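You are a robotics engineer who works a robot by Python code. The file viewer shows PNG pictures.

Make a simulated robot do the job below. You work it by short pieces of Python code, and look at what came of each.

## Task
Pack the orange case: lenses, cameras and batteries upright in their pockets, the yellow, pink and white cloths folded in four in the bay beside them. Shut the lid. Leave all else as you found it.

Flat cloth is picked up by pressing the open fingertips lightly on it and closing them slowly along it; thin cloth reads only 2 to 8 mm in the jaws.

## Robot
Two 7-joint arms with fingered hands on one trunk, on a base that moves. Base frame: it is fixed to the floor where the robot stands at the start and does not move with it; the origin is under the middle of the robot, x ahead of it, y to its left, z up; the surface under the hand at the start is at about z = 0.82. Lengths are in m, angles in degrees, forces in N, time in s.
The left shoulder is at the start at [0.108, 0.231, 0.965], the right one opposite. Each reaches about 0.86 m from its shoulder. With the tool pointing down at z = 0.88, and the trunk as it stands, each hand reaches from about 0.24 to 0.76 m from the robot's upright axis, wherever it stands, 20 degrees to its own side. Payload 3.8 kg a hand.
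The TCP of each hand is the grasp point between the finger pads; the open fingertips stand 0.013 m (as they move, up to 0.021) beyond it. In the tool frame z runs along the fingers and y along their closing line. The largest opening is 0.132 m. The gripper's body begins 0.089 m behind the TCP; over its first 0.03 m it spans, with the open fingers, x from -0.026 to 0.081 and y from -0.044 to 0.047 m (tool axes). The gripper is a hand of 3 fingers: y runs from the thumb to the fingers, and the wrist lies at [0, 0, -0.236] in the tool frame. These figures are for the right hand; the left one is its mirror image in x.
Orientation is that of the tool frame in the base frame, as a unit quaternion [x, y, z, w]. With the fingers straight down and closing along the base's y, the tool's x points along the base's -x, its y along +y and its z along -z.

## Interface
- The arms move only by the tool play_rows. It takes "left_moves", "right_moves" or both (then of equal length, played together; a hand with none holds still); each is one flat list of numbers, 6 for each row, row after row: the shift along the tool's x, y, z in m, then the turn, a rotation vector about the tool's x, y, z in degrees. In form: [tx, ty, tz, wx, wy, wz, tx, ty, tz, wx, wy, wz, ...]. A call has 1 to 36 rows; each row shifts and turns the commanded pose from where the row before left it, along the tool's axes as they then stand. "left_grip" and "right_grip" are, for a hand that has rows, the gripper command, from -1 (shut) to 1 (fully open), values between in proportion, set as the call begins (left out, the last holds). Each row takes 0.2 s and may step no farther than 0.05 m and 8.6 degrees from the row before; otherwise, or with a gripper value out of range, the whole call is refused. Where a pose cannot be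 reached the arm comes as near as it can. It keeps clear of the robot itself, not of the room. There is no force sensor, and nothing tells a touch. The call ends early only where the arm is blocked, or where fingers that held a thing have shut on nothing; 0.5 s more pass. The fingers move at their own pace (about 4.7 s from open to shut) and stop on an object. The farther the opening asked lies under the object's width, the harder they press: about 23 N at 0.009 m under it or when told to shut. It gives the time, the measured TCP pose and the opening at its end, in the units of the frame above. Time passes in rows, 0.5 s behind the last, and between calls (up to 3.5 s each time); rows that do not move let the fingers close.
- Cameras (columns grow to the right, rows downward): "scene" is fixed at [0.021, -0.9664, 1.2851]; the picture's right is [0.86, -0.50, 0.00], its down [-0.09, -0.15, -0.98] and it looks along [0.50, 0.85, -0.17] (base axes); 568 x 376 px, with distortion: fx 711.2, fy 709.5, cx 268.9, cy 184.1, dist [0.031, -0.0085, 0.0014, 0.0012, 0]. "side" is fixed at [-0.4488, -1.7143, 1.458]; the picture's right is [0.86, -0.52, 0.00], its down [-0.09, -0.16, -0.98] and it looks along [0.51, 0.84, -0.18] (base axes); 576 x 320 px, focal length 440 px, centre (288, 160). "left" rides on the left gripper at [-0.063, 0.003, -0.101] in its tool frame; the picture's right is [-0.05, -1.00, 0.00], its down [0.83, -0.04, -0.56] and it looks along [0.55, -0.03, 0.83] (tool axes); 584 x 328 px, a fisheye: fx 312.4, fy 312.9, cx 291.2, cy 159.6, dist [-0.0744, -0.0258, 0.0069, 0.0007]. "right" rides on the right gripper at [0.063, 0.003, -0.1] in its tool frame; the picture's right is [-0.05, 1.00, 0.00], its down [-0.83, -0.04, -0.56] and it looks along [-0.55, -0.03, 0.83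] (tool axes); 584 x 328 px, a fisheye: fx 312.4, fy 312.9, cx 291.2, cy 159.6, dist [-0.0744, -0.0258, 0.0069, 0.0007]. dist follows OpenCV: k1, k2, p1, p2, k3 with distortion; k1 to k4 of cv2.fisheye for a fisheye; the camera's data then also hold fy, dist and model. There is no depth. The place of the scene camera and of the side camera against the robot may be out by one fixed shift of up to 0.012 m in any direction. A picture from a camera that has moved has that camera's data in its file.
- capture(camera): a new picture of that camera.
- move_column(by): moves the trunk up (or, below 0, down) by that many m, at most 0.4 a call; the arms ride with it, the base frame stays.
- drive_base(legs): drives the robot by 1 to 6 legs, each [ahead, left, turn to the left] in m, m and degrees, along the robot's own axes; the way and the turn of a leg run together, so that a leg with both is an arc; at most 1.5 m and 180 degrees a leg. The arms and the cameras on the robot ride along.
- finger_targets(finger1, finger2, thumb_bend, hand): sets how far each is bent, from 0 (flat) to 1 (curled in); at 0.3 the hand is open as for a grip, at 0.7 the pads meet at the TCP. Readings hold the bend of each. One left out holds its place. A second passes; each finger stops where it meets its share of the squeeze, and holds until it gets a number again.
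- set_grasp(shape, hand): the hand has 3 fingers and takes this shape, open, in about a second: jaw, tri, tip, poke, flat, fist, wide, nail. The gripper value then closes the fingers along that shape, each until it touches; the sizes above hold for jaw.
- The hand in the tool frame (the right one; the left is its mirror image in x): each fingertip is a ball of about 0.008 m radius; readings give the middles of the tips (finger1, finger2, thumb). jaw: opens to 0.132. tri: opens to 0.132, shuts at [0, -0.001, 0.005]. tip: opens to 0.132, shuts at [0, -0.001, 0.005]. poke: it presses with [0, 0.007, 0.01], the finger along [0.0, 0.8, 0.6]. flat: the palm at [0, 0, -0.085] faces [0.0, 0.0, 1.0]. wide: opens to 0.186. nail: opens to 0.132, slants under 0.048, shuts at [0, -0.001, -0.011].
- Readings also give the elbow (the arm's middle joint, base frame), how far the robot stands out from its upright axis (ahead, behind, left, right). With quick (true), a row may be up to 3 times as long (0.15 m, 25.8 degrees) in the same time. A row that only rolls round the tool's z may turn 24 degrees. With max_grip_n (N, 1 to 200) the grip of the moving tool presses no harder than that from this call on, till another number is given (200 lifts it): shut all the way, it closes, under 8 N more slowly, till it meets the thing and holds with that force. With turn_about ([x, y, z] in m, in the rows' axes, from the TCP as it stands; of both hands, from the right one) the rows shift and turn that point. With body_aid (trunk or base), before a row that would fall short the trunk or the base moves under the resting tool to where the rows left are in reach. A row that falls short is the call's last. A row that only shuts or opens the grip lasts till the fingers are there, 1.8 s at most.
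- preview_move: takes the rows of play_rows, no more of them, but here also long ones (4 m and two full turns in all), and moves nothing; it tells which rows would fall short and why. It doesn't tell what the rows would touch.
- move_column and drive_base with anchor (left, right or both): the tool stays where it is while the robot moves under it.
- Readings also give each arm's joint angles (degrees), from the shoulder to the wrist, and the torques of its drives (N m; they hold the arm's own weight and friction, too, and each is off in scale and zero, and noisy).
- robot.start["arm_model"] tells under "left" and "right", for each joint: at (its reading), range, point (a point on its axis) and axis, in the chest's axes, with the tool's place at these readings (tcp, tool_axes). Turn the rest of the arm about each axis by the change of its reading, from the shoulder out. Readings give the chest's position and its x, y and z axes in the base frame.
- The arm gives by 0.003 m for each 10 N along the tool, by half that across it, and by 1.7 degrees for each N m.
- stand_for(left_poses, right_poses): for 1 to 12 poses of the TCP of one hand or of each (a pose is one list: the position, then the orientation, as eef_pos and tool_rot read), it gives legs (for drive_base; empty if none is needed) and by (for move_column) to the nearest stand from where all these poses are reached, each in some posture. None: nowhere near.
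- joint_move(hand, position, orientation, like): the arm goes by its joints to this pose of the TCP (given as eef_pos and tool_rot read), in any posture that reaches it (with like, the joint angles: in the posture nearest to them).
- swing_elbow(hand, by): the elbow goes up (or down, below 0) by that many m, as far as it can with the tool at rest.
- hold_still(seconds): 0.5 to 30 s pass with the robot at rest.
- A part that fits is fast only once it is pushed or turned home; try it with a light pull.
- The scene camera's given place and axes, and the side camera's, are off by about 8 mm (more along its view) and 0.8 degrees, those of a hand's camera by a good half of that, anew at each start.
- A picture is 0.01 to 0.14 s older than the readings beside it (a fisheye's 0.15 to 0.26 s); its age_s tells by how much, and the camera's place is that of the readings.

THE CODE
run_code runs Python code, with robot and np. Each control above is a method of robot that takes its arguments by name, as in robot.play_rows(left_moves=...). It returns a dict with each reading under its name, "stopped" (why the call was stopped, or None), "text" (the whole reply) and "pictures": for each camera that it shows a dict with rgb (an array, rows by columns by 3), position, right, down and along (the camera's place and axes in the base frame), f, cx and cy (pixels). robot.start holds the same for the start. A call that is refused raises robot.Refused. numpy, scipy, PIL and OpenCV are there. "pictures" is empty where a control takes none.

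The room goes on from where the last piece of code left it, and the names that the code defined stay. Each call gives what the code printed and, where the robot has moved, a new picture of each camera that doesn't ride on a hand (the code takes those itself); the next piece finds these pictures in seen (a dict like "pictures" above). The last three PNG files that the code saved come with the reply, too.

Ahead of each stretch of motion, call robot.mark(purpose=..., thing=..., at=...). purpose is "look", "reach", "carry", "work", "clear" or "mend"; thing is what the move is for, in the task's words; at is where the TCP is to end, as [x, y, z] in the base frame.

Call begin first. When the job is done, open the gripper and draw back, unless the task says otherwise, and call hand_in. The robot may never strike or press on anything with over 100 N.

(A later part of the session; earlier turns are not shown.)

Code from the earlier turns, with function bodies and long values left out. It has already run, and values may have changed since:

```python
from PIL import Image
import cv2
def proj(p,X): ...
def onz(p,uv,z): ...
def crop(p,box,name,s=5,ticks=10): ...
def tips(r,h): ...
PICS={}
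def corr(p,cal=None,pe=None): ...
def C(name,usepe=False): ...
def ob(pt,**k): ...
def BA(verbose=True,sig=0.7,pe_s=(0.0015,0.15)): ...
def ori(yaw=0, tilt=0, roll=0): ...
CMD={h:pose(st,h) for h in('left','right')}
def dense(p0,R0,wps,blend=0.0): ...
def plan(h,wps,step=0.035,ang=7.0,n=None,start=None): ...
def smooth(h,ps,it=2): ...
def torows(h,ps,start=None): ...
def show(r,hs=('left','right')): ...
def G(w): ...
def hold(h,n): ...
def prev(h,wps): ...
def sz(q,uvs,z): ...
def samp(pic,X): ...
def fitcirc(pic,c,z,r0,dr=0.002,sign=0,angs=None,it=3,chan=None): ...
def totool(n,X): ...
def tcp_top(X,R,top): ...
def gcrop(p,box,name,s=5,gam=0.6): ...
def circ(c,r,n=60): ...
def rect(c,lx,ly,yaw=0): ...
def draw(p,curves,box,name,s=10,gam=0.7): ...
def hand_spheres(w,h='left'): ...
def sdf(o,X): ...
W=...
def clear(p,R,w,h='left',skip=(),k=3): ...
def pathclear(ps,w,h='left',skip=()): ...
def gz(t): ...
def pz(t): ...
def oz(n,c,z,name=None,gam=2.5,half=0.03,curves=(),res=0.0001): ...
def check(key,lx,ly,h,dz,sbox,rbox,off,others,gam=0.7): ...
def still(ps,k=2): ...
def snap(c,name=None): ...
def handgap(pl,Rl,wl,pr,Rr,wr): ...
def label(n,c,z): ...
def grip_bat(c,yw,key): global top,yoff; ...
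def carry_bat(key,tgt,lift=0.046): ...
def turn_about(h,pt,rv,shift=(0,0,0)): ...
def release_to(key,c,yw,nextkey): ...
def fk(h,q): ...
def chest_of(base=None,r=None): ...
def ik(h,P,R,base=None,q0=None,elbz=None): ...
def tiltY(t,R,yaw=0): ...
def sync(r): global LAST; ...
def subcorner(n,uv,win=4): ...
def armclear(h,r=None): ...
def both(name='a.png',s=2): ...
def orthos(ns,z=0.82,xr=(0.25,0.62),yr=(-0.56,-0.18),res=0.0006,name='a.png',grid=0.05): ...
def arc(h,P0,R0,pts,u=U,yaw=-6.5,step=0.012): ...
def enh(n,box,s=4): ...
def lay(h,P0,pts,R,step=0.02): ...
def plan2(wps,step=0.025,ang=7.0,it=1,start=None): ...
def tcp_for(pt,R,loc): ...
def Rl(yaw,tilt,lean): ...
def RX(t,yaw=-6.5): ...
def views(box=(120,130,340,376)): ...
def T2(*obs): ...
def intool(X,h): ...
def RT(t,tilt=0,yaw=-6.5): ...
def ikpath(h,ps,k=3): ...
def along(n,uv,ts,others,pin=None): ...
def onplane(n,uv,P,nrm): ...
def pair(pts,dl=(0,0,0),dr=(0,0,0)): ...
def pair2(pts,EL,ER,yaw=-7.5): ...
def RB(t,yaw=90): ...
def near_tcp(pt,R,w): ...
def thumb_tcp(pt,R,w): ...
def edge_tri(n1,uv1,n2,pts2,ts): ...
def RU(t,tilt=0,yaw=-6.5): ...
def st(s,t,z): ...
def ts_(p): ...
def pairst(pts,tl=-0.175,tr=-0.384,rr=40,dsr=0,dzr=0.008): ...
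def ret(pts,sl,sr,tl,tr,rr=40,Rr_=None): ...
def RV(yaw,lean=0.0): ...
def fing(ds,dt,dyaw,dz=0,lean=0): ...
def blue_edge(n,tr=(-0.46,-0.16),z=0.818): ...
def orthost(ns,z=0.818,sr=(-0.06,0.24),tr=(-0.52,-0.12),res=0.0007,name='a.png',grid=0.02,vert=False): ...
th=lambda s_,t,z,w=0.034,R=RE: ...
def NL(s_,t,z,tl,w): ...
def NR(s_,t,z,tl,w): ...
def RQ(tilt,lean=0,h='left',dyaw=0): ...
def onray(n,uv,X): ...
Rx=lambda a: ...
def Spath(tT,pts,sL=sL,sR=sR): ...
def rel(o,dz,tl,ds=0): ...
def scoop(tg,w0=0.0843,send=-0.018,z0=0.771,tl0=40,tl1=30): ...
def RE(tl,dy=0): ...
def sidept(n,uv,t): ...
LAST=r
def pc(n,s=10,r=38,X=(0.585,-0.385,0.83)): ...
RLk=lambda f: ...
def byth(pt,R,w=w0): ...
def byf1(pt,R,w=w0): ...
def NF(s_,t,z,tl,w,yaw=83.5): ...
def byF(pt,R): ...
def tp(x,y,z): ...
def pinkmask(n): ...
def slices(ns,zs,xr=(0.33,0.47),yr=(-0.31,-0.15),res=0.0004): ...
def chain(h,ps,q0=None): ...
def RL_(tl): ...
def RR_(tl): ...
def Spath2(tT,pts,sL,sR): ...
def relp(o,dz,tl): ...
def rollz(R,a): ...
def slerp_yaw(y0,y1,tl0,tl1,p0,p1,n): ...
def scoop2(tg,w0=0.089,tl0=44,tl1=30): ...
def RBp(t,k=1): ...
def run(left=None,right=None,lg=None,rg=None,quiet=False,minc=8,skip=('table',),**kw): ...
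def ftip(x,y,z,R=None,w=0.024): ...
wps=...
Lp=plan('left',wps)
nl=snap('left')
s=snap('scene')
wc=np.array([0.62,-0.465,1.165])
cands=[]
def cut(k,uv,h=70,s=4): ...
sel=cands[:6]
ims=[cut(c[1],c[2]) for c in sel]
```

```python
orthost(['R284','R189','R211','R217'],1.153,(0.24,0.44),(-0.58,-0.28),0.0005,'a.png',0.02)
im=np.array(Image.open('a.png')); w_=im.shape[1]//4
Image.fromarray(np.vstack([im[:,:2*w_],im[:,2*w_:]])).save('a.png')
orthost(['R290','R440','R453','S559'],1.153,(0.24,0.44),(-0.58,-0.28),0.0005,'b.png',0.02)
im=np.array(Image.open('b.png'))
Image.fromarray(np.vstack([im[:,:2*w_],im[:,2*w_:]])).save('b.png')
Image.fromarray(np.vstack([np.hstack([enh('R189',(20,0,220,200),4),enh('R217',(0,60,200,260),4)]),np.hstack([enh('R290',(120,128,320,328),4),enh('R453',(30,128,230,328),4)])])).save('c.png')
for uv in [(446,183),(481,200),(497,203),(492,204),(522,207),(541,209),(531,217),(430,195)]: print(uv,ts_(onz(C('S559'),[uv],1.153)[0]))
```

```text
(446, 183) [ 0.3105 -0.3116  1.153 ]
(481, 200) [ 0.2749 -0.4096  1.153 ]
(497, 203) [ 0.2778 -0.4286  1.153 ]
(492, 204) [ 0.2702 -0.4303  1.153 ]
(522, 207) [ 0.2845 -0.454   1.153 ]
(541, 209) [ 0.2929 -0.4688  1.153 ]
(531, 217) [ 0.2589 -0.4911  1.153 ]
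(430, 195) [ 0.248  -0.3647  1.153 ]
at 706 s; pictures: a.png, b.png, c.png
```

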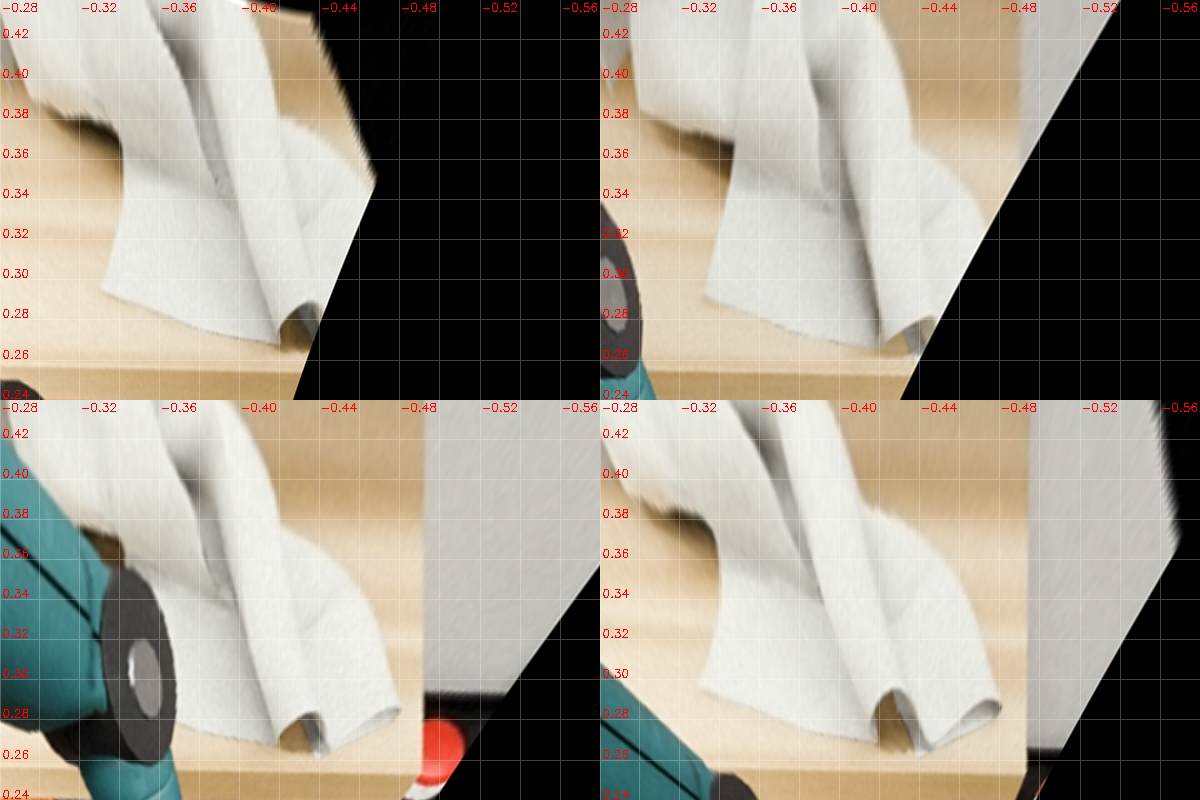

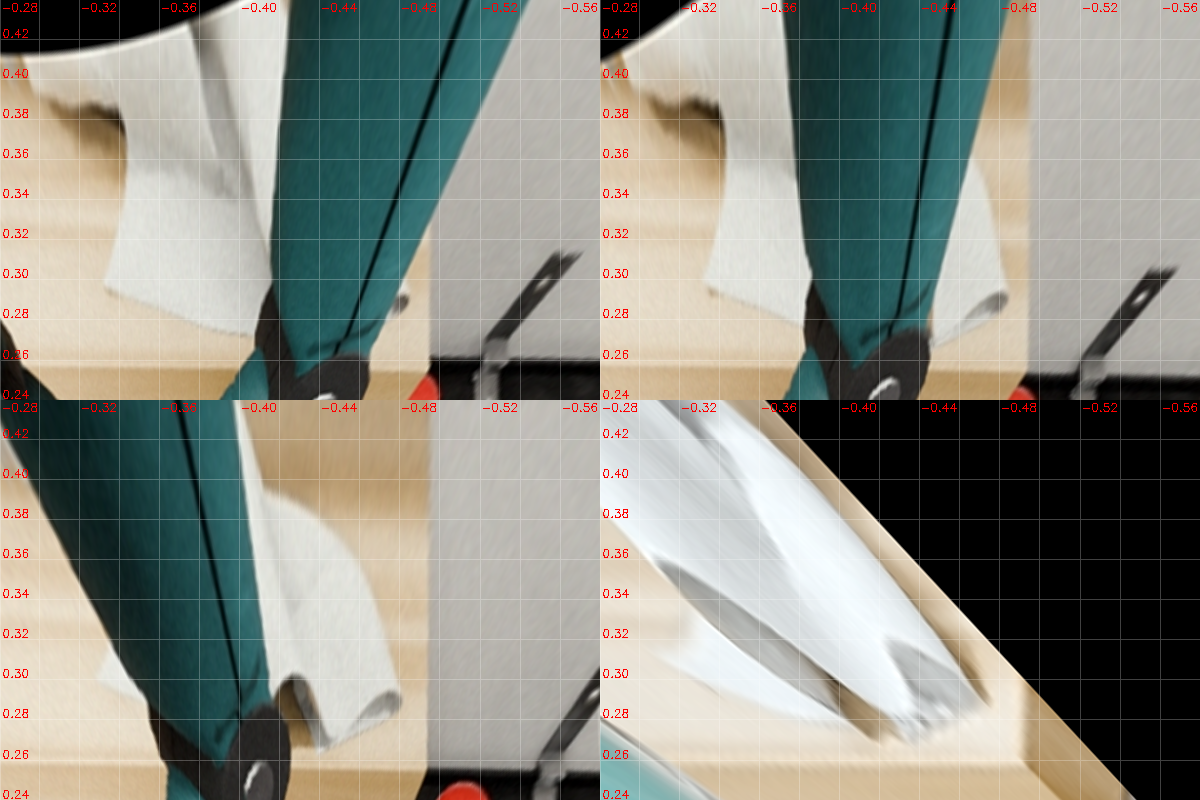

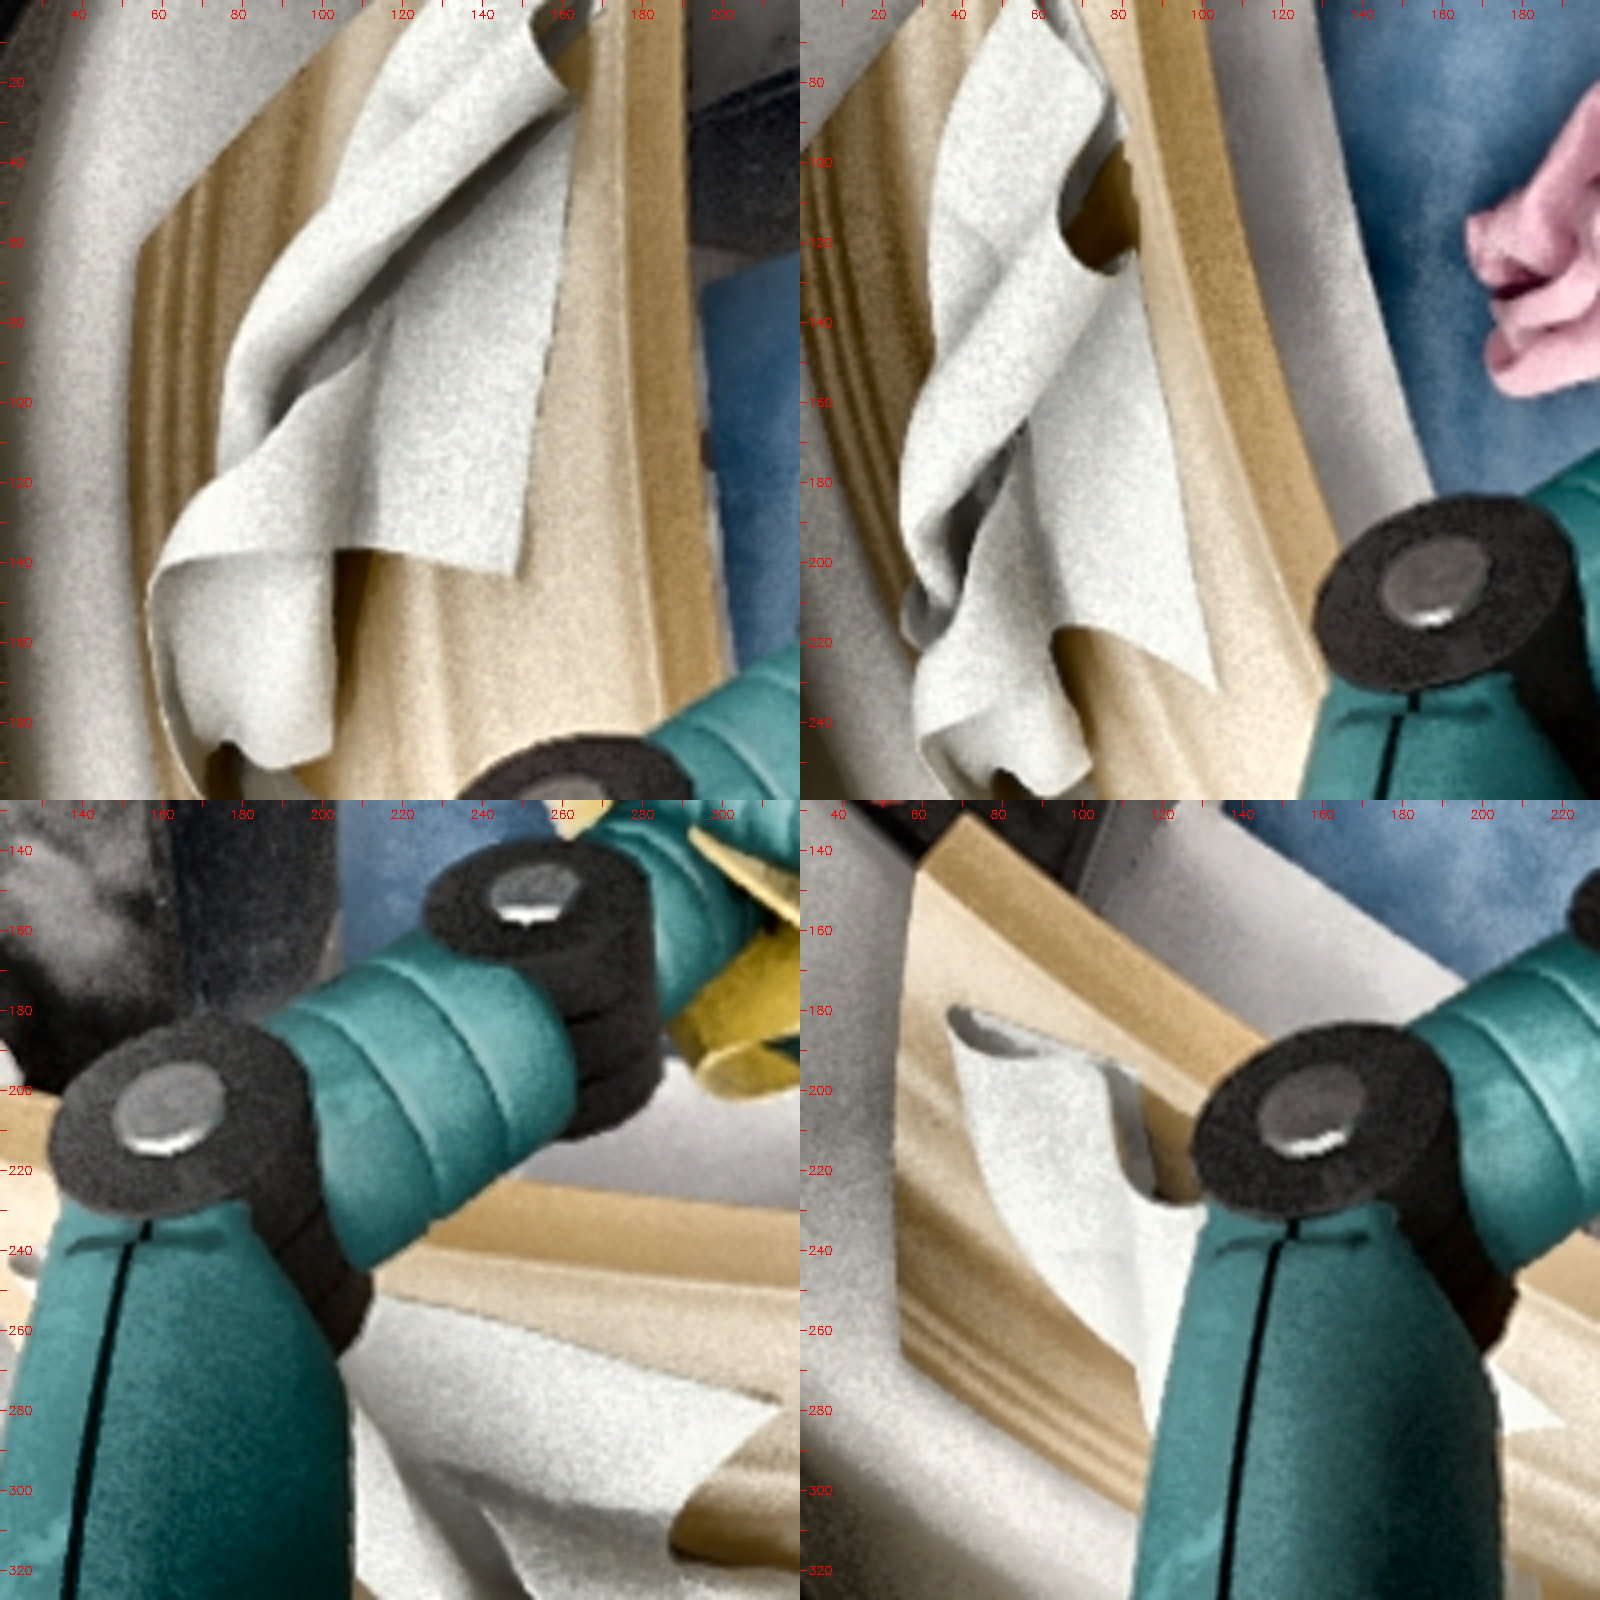

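```python
def TL(s_,t,z,tl,w):
    R=tiltY(tl,ori(83.5),-6.5); return (tcp_for(st(s_,t,z),R,[0,-(w/2+0.008),0.004]),R)
w=0.092
print(W['upper'])
wps=[((0.51,-0.17,1.01),RB(38,92),0.04),((0.455,-0.25,1.10),RE(40,4),0.04),TL(0.27,-0.335,1.20,44,w)+(0.035,),TL(0.318,-0.355,1.192,44,w)+(0.022,)]
Lp=smooth('left',plan('left',wps),1)
print(len(Lp),pathclear(Lp,w,'left'),min(handgap(p,R,w,*CMD['right'],0.024) for p,R in Lp))
print([clear(p,R,w,'left')[0] for p,R in Lp])
for x in ikpath('left',Lp): print(x)
press=[TL(0.333,-0.357,1.162,44,w),TL(0.268,-0.357,1.162,44,w)]
print([clear(p,R,w,'left') for p,R in press])
pv=robot.preview_move(left_moves=torows('left',Lp+press)); print(pv['text'][:200])
```

```text
{'c': (0.72, -0.5), 's': (0.34, 1.6), 'yaw': -6.5, 'z': (1.43, 1.47)}
15 [('shelf', 17.9), ('wallF', 99.5), ('items', 114.5), ('table', 120.9)] 0.1147226342909681
[('shelf', 51.5), ('shelf', 55.4), ('shelf', 57.2), ('shelf', 59.0), ('shelf', 55.0), ('shelf', 53.6), ('shelf', 55.4), ('shelf', 46.9), ('shelf', 32.1), ('shelf', 23.4), ('shelf', 26.6), ('shelf', 35.1), ('shelf', 36.3), ('shelf', 32.2), ('shelf', 17.9)]
(2, [143, 66, -107, 111, 77, -67, -92], 0.0, [0.256, 0.1, 1.265])
(5, [151, 61, -102, 112, 84, -72, -91], 0.0, [0.245, 0.071, 1.3])
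(8, [153, 49, -99, 96, 88, -74, -96], 0.0, [0.25, -0.001, 1.318])
(11, [153, 32, -97, 71, 90, -75, -107], 0.0, [0.25, -0.093, 1.308])
(14, [149, 22, -97, 50, 90, -73, -118], 0.0, [0.253, -0.147, 1.277])
[[('shelf', 1.0), ('upper', 156.2), ('chest', 187.0)], [('shelf', 1.0), ('chest', 186.2), ('upper', 202.8)]]
every row is in reach
left fingertips at the last pose, as now bent (base frame): [[0.503, -0.405, 1.11], [0.5, -0.428, 1.11], [0.53, -0.42, 1.139]]
at 706 s; pictures: scene, side
```

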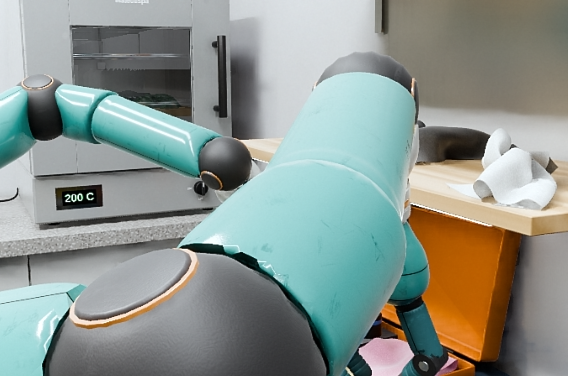

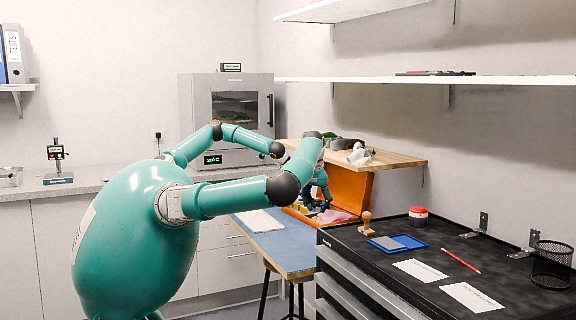

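```python
W['shelf']={'c':(0.737-0.003,-0.195),'s':(0.326,0.77),'yaw':-6.5,'z':(1.128,1.153)}
wps=[((0.505,-0.17,1.01),RB(38,92),0.04),((0.442,-0.25,1.10),RE(40,4),0.04),TL(0.25,-0.33,1.198,44,w)+(0.035,),TL(0.303,-0.355,1.188,44,w)+(0.022,)]
Lp=smooth('left',plan('left',wps),1)
print([clear(p,R,w,'left')[0] for p,R in Lp])
robot.mark(purpose='reach',thing='white cloth',at=list(map(float,press[0][0])))
r=run(left=still(Lp,2),lg=G(w),minc=15,skip=())
print(armclear('left'))
nl=snap('left'); s=snap('scene')
Image.fromarray(crop(PICS[nl],(120,0,584,328),None,3)).save('a.png')
Image.fromarray(enh(s,(400,100,568,260),6)).save('b.png')
orthost([nl],1.153,(0.22,0.44),(-0.52,-0.26),0.0003,'c.png',0.02)
print([ts_(p).round(4) for p in tips(LAST,'left')])
```

```text
[('shelf', 47.9), ('shelf', 54.3), ('shelf', 56.5), ('shelf', 59.8), ('shelf', 57.4), ('shelf', 58.4), ('shelf', 62.2), ('shelf', 55.2), ('shelf', 41.7), ('shelf', 32.2), ('shelf', 30.6), ('shelf', 33.6), ('shelf', 33.7), ('shelf', 30.3), ('shelf', 27.0)]
left pos [ 0.5471 -0.4196  1.1527] err mm [-0.5  0.1 -0.7] deg 0.1 w 0.0907 bend [0.43, 0.43, 0.43] elb [0.258, -0.1328, 1.2789] q [147.8, 24.5, -93.5, 56.5, 86.5, -75.5, -113.7]
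t 709.6 stopped None chest [-0.073, -0.2519, 1.0926] base [-0.1091, -0.2448, -8.0]
{}
pic L560
pic S561
[array([ 0.227 , -0.3431,  1.1118]), array([ 0.2269, -0.3672,  1.1109]), array([ 0.3025, -0.3545,  1.1879])]
at 710 s; pictures: scene, side, a.png, b.png, c.png
```

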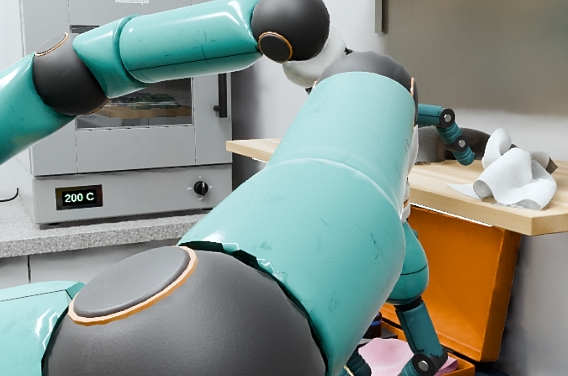

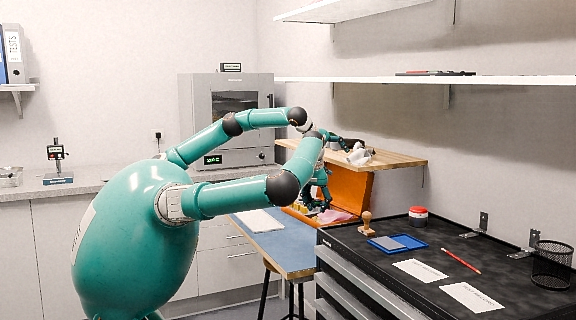

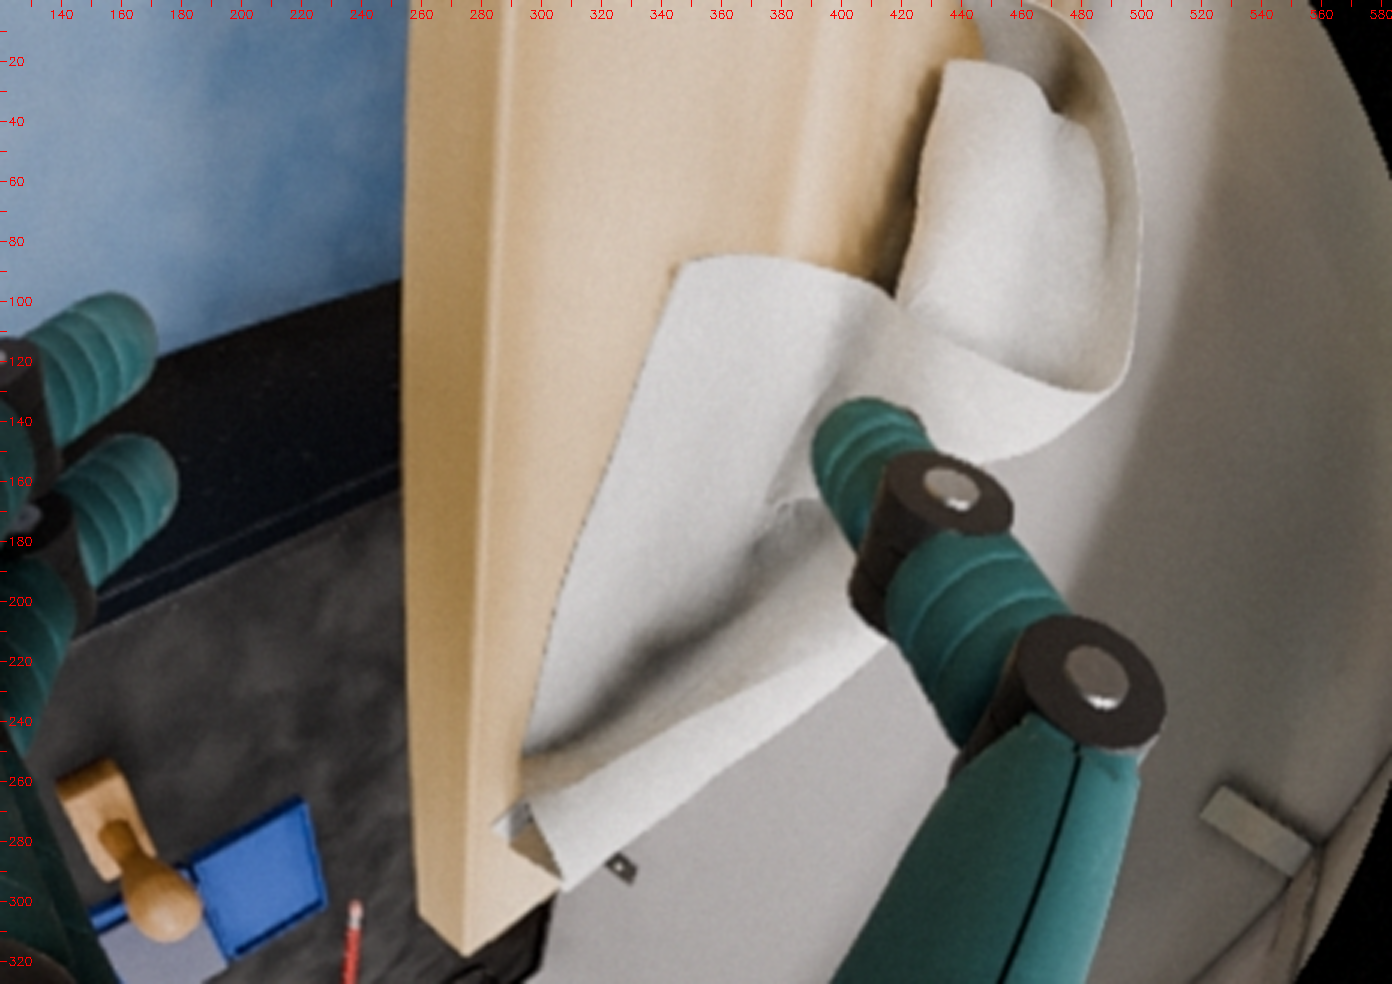

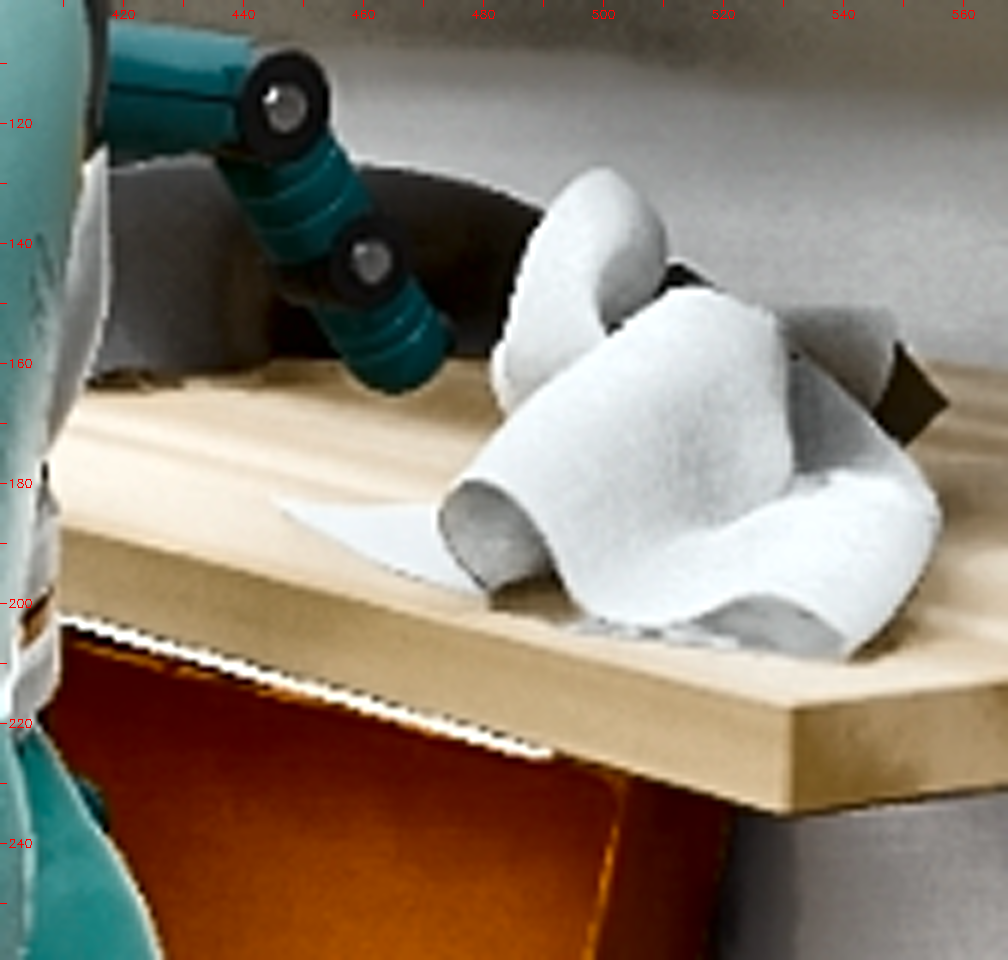

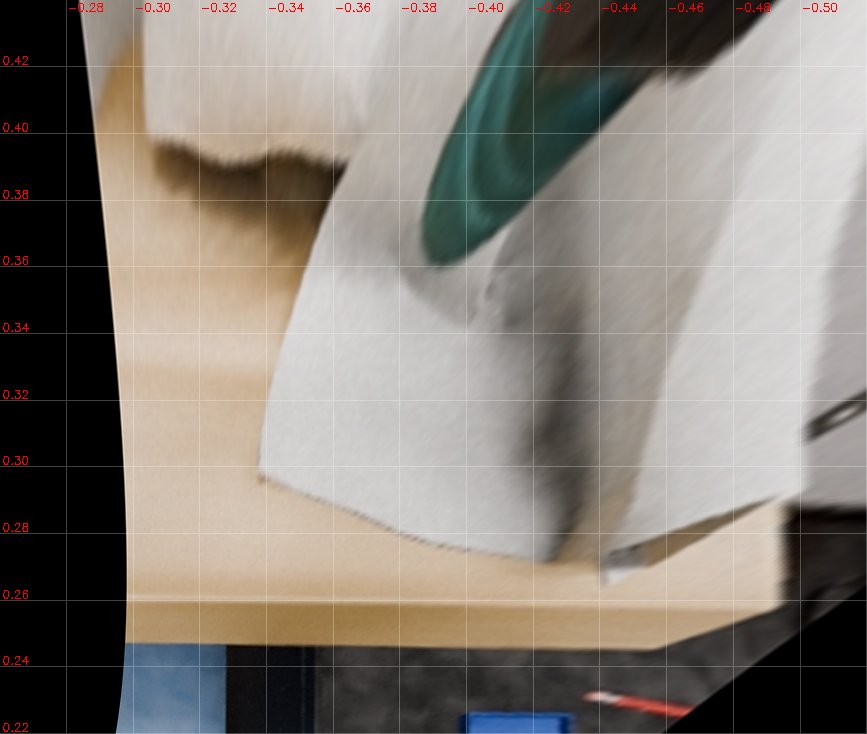

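```python
for a,b in [((275,318),(531,217)),((259,304),(531,235)),((346,88),(446,183)),((294,251),(481,199)),((284,275),(492,204))]:
    X=T2(('L560',a),('S561',b)); print('   ',ts_(X))
for a,n,b in [((346,88),'R189',(149,143)),((346,88),'R217',(104,232)),((346,88),'R290',(315,278)),((275,318),'R453',(59,147)),((259,304),'R453',(71,131)),((275,318),'R217',(0,0))][:5]:
    X=T2(('L560',a),(n,b)); print('   ',n,ts_(X))
print(ts_(np.array(C('L560')['position'])))
print('thumb tip in scene',proj(C('S561'),tips(LAST,'left')[2]).round(1),'seen (465,156)')
for z in (1.148,1.153,1.158): print(z,[ts_(onz(C('L560'),[uv],z)[0]) for uv in [(285,60),(282,160),(278,260),(346,88)]])
```

```text
[ 0.5287 -0.5555  1.1533] [0.0001, 0.0001]
    [ 0.2579 -0.492   1.1533]
[ 0.5285 -0.5562  1.1369] [0.0005, 0.0005]
    [ 0.2579 -0.4928  1.1369]
[ 0.5799 -0.4031  1.1576] [0.0003, 0.0003]
    [ 0.2916 -0.3349  1.1576]
[ 0.5466 -0.4832  1.1564] [0.0004, 0.0004]
    [ 0.2676 -0.4182  1.1564]
[ 0.5398 -0.5026  1.155 ] [0.0, 0.0]
    [ 0.263  -0.4382  1.155 ]
[ 0.5704 -0.3983  1.1625] [0.0013, 0.0013]
    R189 [ 0.2816 -0.3312  1.1625]
[ 0.5766 -0.4014  1.1588] [0.0007, 0.0007]
    R217 [ 0.2882 -0.3335  1.1588]
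[ 0.5772 -0.4017  1.1579] [0.001, 0.001]
    R290 [ 0.2887 -0.3337  1.1579]
[ 0.5288 -0.5563  1.1529] [0.0002, 0.0002]
    R453 [ 0.2581 -0.4929  1.1529]
[ 0.5282 -0.5569  1.1357] [0.0005, 0.0005]
    R453 [ 0.2576 -0.4935  1.1357]
[ 0.1898 -0.291   1.2269]
thumb tip in scene [[467. 157.]] seen (465,156)
1.148 [array([ 0.2648, -0.321 ,  1.148 ]), array([ 0.2653, -0.3643,  1.148 ]), array([ 0.2647, -0.4321,  1.148 ]), array([ 0.305 , -0.3407,  1.148 ])]
1.153 [array([ 0.26  , -0.3191,  1.153 ]), array([ 0.2605, -0.3597,  1.153 ]), array([ 0.26  , -0.4232,  1.153 ]), array([ 0.2977, -0.3376,  1.153 ])]
1.158 [array([ 0.2553, -0.3172,  1.158 ]), array([ 0.2557, -0.355 ,  1.158 ]), array([ 0.2552, -0.4142,  1.158 ]), array([ 0.2905, -0.3344,  1.158 ])]
at 710 s; pictures: none, as the robot has not moved
```

```python
cs=st(0.259+0.16,0,0); print(ts_((0.737,-0.195,0)))
tc=ts_((0.737,-0.195,0))[1]; c_=st(0.258+0.163,tc,0)
W['shelf']={'c':(c_[0],c_[1]),'s':(0.326,0.77),'yaw':-6.5,'z':(1.135,1.153)}
w=0.058; tw=-0.356
Lp=plan('left',[TL(0.311,tw,1.179,70,w)+(0.01,)],ang=5.5)
Lp2=plan('left',[TL(0.312,tw,1.162,70,w)+(0.0045,)],start=Lp[-1])
ws=np.maximum(w,0.0907-0.0056*(np.arange(len(Lp))+0.5))
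print([clear(p,R,w_,'left')[0] for (p,R),w_ in zip(Lp,ws)],[clear(p,R,w,'left')[0] for p,R in Lp2])
print([(ts_(p+R.apply([0,-(w_/2+0.008),0.004])),ts_(p+R.apply([0,(w_/2+0.008),0.004]))) for (p,R),w_ in zip(Lp,ws)])
drag=[TL(0.267,tw,1.162,70,w),TL(0.26,tw,1.162,50,0.002)]
print([round(handgap(p,R,w,*CMD['right'],0.024),3) for p,R in Lp+Lp2+drag])
for x in ikpath('left',Lp+Lp2+drag,k=2): print(x)
pv=robot.preview_move(left_moves=torows('left',Lp+Lp2+drag)); print(pv['text'][:200])
```

```text
[ 0.4241 -0.1103  0.    ]
[('shelf', 24.7), ('shelf', 20.6), ('shelf', 18.9), ('shelf', 19.3), ('shelf', 20.0)] [('shelf', 13.7), ('shelf', 9.5), ('shelf', 5.2), ('shelf', 1.0)]
[(array([ 0.305 , -0.3552,  1.1885]), array([ 0.2371, -0.3552,  1.1099])), (array([ 0.3065, -0.3554,  1.1879]), array([ 0.2493, -0.3554,  1.108 ])), (array([ 0.3082, -0.3556,  1.1867]), array([ 0.2613, -0.3556,  1.1067])), (array([ 0.3101, -0.3558,  1.1849]), array([ 0.273 , -0.3558,  1.106 ])), (array([ 0.3123, -0.356 ,  1.1825]), array([ 0.2844, -0.356 ,  1.1059]))]
[0.104, 0.099, 0.096, 0.092, 0.087, 0.085, 0.084, 0.082, 0.08, 0.067, 0.1]
(1, [148, 27, -97, 66, 75, -70, -102], 0.0, [0.261, -0.121, 1.281])
(3, [147, 27, -101, 73, 62, -67, -90], 0.0, [0.266, -0.117, 1.276])
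(5, [146, 27, -104, 75, 55, -67, -84], 0.0, [0.268, -0.119, 1.271])
(7, [146, 27, -104, 76, 54, -67, -83], 0.0, [0.27, -0.119, 1.268])
(9, [148, 29, -103, 86, 54, -73, -77], 0.0, [0.263, -0.109, 1.284])
(10, [147, 28, -91, 67, 77, -76, -105], 0.0, [0.263, -0.117, 1.28])
every row is in reach
left fingertips at the last pose, as now bent (base frame): [[0.509, -0.404, 1.113], [0.506, -0.428, 1.113], [0.575, -0.424, 1.197]]
at 710 s; pictures: scene, side
```

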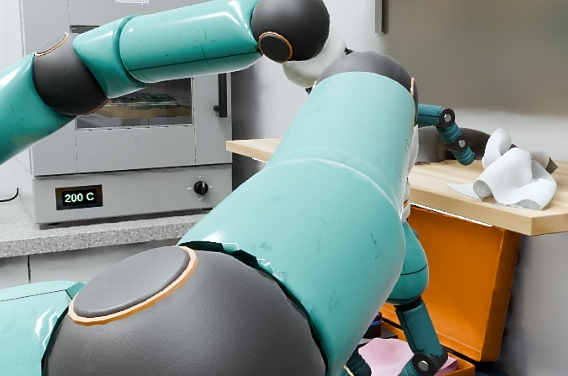

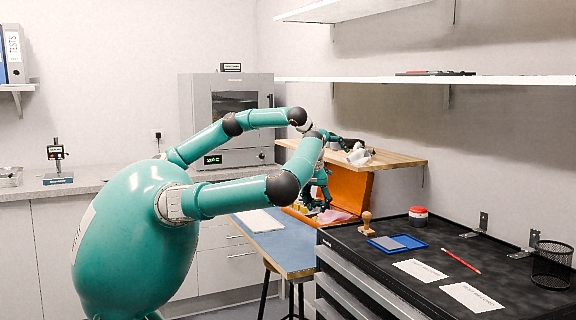

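```python
robot.mark(purpose='reach',thing='white cloth',at=list(map(float,Lp2[-1][0])))
tq0=np.array(LAST['left_joint torques'])
r=run(left=still(Lp+Lp2,1),lg=G(w),skip=('shelf',))
print(r['left_joint torques'],r['left_fingertips'],[ts_(p).round(4) for p in tips(LAST,'left')])
nl=snap('left'); s=snap('scene')
Image.fromarray(crop(PICS[nl],(120,0,584,328),None,3)).save('a.png')
Image.fromarray(enh(s,(400,100,568,260),6)).save('b.png')
```

```text
left pos [ 0.5815 -0.4246  1.1288] err mm [ 0.  -0.   0.2] deg 0.1 w 0.058 bend [0.52, 0.52, 0.53] elb [0.2661, -0.1221, 1.2721] q [147.3, 26.2, -106.8, 75.9, 55.5, -65.3, -81.3]
t 711.6 stopped None chest [-0.0726, -0.252, 1.0921] base [-0.1091, -0.2449, -8.0]
[22.55, 5.91, 4.8, -4.64, -0.62, -0.09, -0.08] [[-0.0122, 0.0371, 0.0051], [0.0121, 0.0365, 0.0053], [0.0003, -0.0371, 0.004]] [array([ 0.2877, -0.3438,  1.0922]), array([ 0.2881, -0.3681,  1.0927]), array([ 0.3121, -0.3564,  1.1623])]
pic L562
pic S563
at 712 s; pictures: scene, side, a.png, b.png
```

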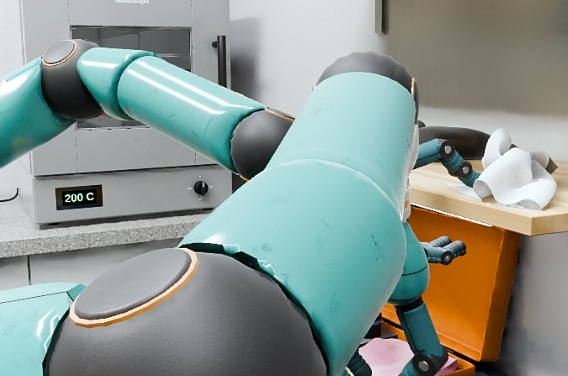

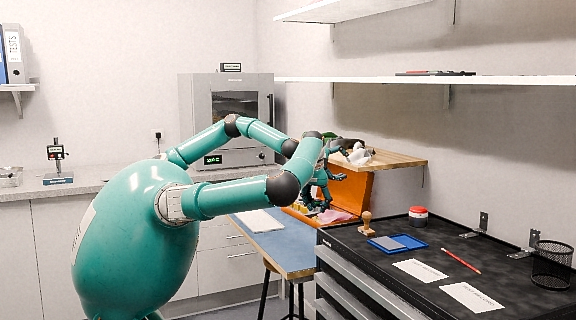

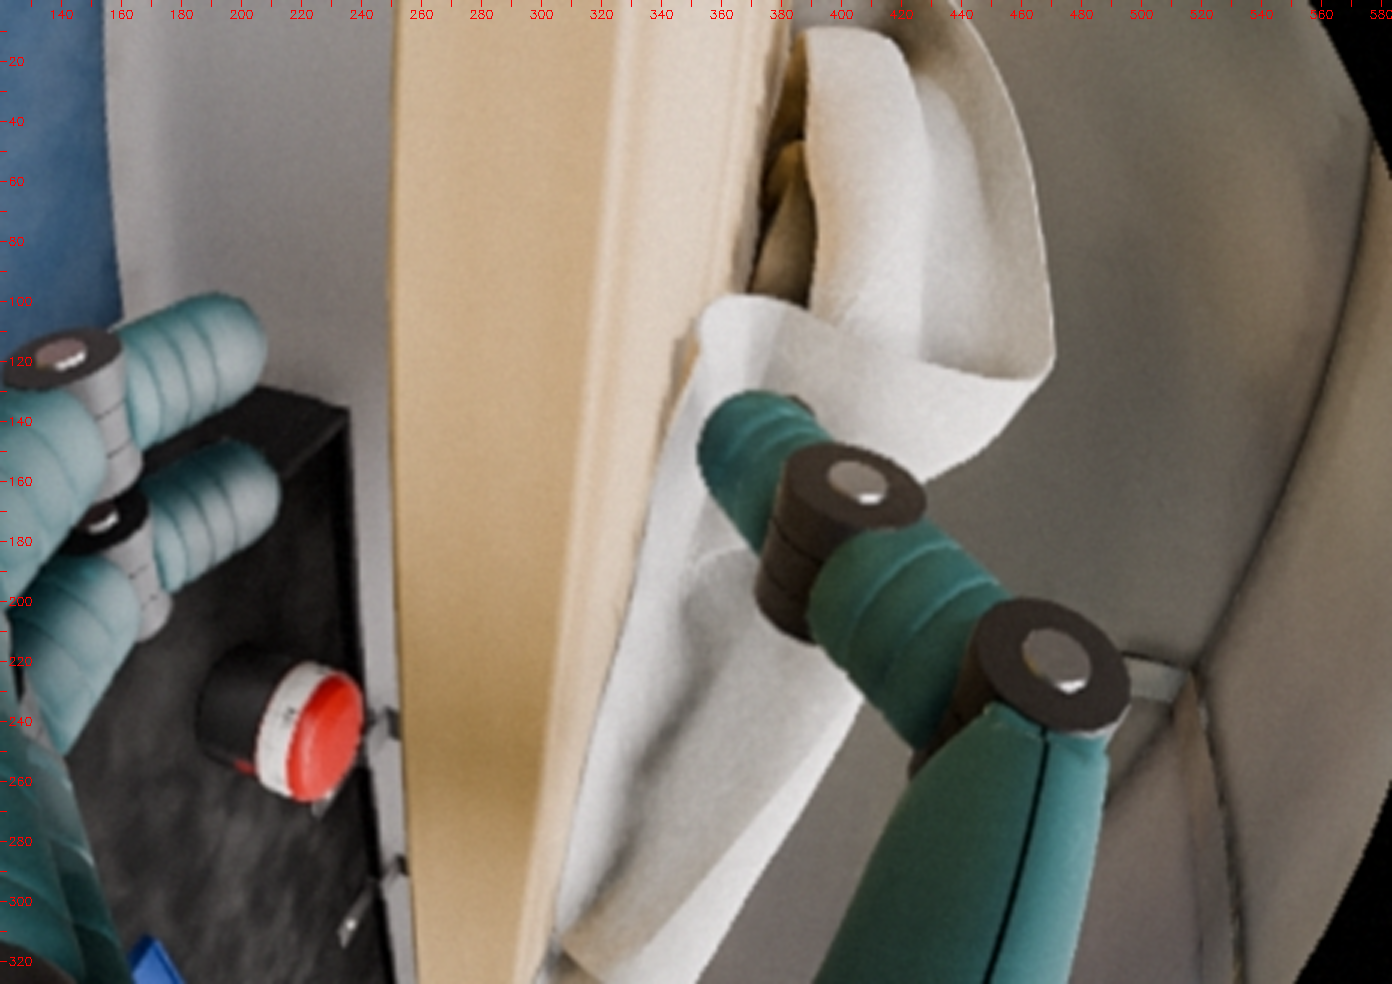

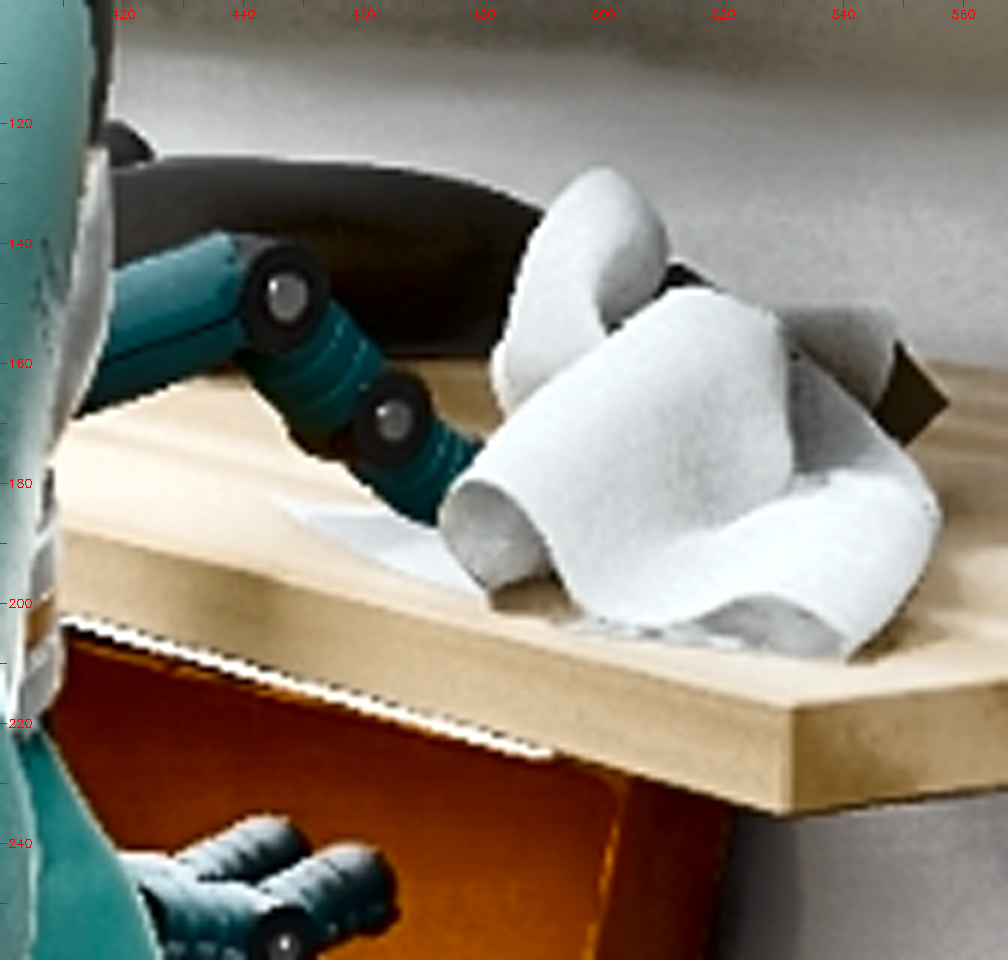

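```python
r=run(left=[TL(0.312,tw,1.159,70,w)],skip=('shelf',))
print(r['left_joint torques'],r['left_fingertips'],[ts_(p).round(4) for p in tips(LAST,'left')])
```

```text
left pos [ 0.5807 -0.4246  1.1266] err mm [-0.8 -0.   1. ] deg 0.1 w 0.0597 bend [0.52, 0.52, 0.52] elb [0.2671, -0.1229, 1.271] q [147.1, 26.1, -106.9, 76.1, 55.1, -65.4, -80.9]
t 712.3 stopped None chest [-0.0729, -0.252, 1.0921] base [-0.1091, -0.2448, -8.0]
[20.63, 5.59, 4.31, -3.75, -0.24, -0.01, -0.03] [[-0.0122, 0.0371, 0.0051], [0.0121, 0.0365, 0.0053], [0.0002, -0.0396, 0.0036]] [array([ 0.287, -0.344,  1.09 ]), array([ 0.2874, -0.3683,  1.0905]), array([ 0.3117, -0.3563,  1.1626])]
at 712 s; pictures: scene, side
```

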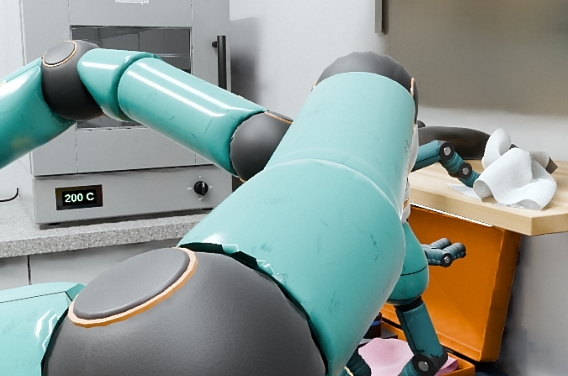

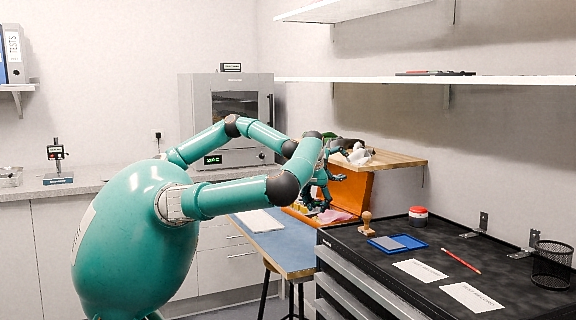

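```python
Lp=plan('left',[TL(0.268,tw,1.159,70,w)+(0.008,)])
robot.mark(purpose='work',thing='white cloth: slide corner over the shelf edge',at=list(map(float,Lp[-1][0])))
r=run(left=still(Lp,1),skip=('shelf',))
print(r['left_joint torques'],r['left_fingertips'],[ts_(p).round(4) for p in tips(LAST,'left')])
nl=snap('left'); s=snap('scene')
Image.fromarray(crop(PICS[nl],(120,0,584,328),None,3)).save('a.png')
Image.fromarray(enh(s,(400,100,568,260),6)).save('b.png')
```

```text
left pos [ 0.5375 -0.4195  1.1273] err mm [-0.3  0.1  1.7] deg 0.2 w 0.0587 bend [0.52, 0.52, 0.52] elb [0.2571, -0.1129, 1.292] q [150.5, 28.1, -106.8, 86.5, 55.3, -70.5, -74.8]
t 713.9 stopped None chest [-0.0732, -0.2519, 1.0924] base [-0.1091, -0.2449, -8.0]
[17.62, 4.88, 4.32, -2.71, 0.63, 0.14, -0.04] [[-0.0122, 0.0371, 0.0051], [0.0121, 0.0365, 0.0053], [0.0, -0.0386, 0.0038]] [array([ 0.2436, -0.3437,  1.0907]), array([ 0.2439, -0.368 ,  1.0912]), array([ 0.268 , -0.356 ,  1.1623])]
pic L564
pic S565
at 714 s; pictures: scene, side, a.png, b.png
```

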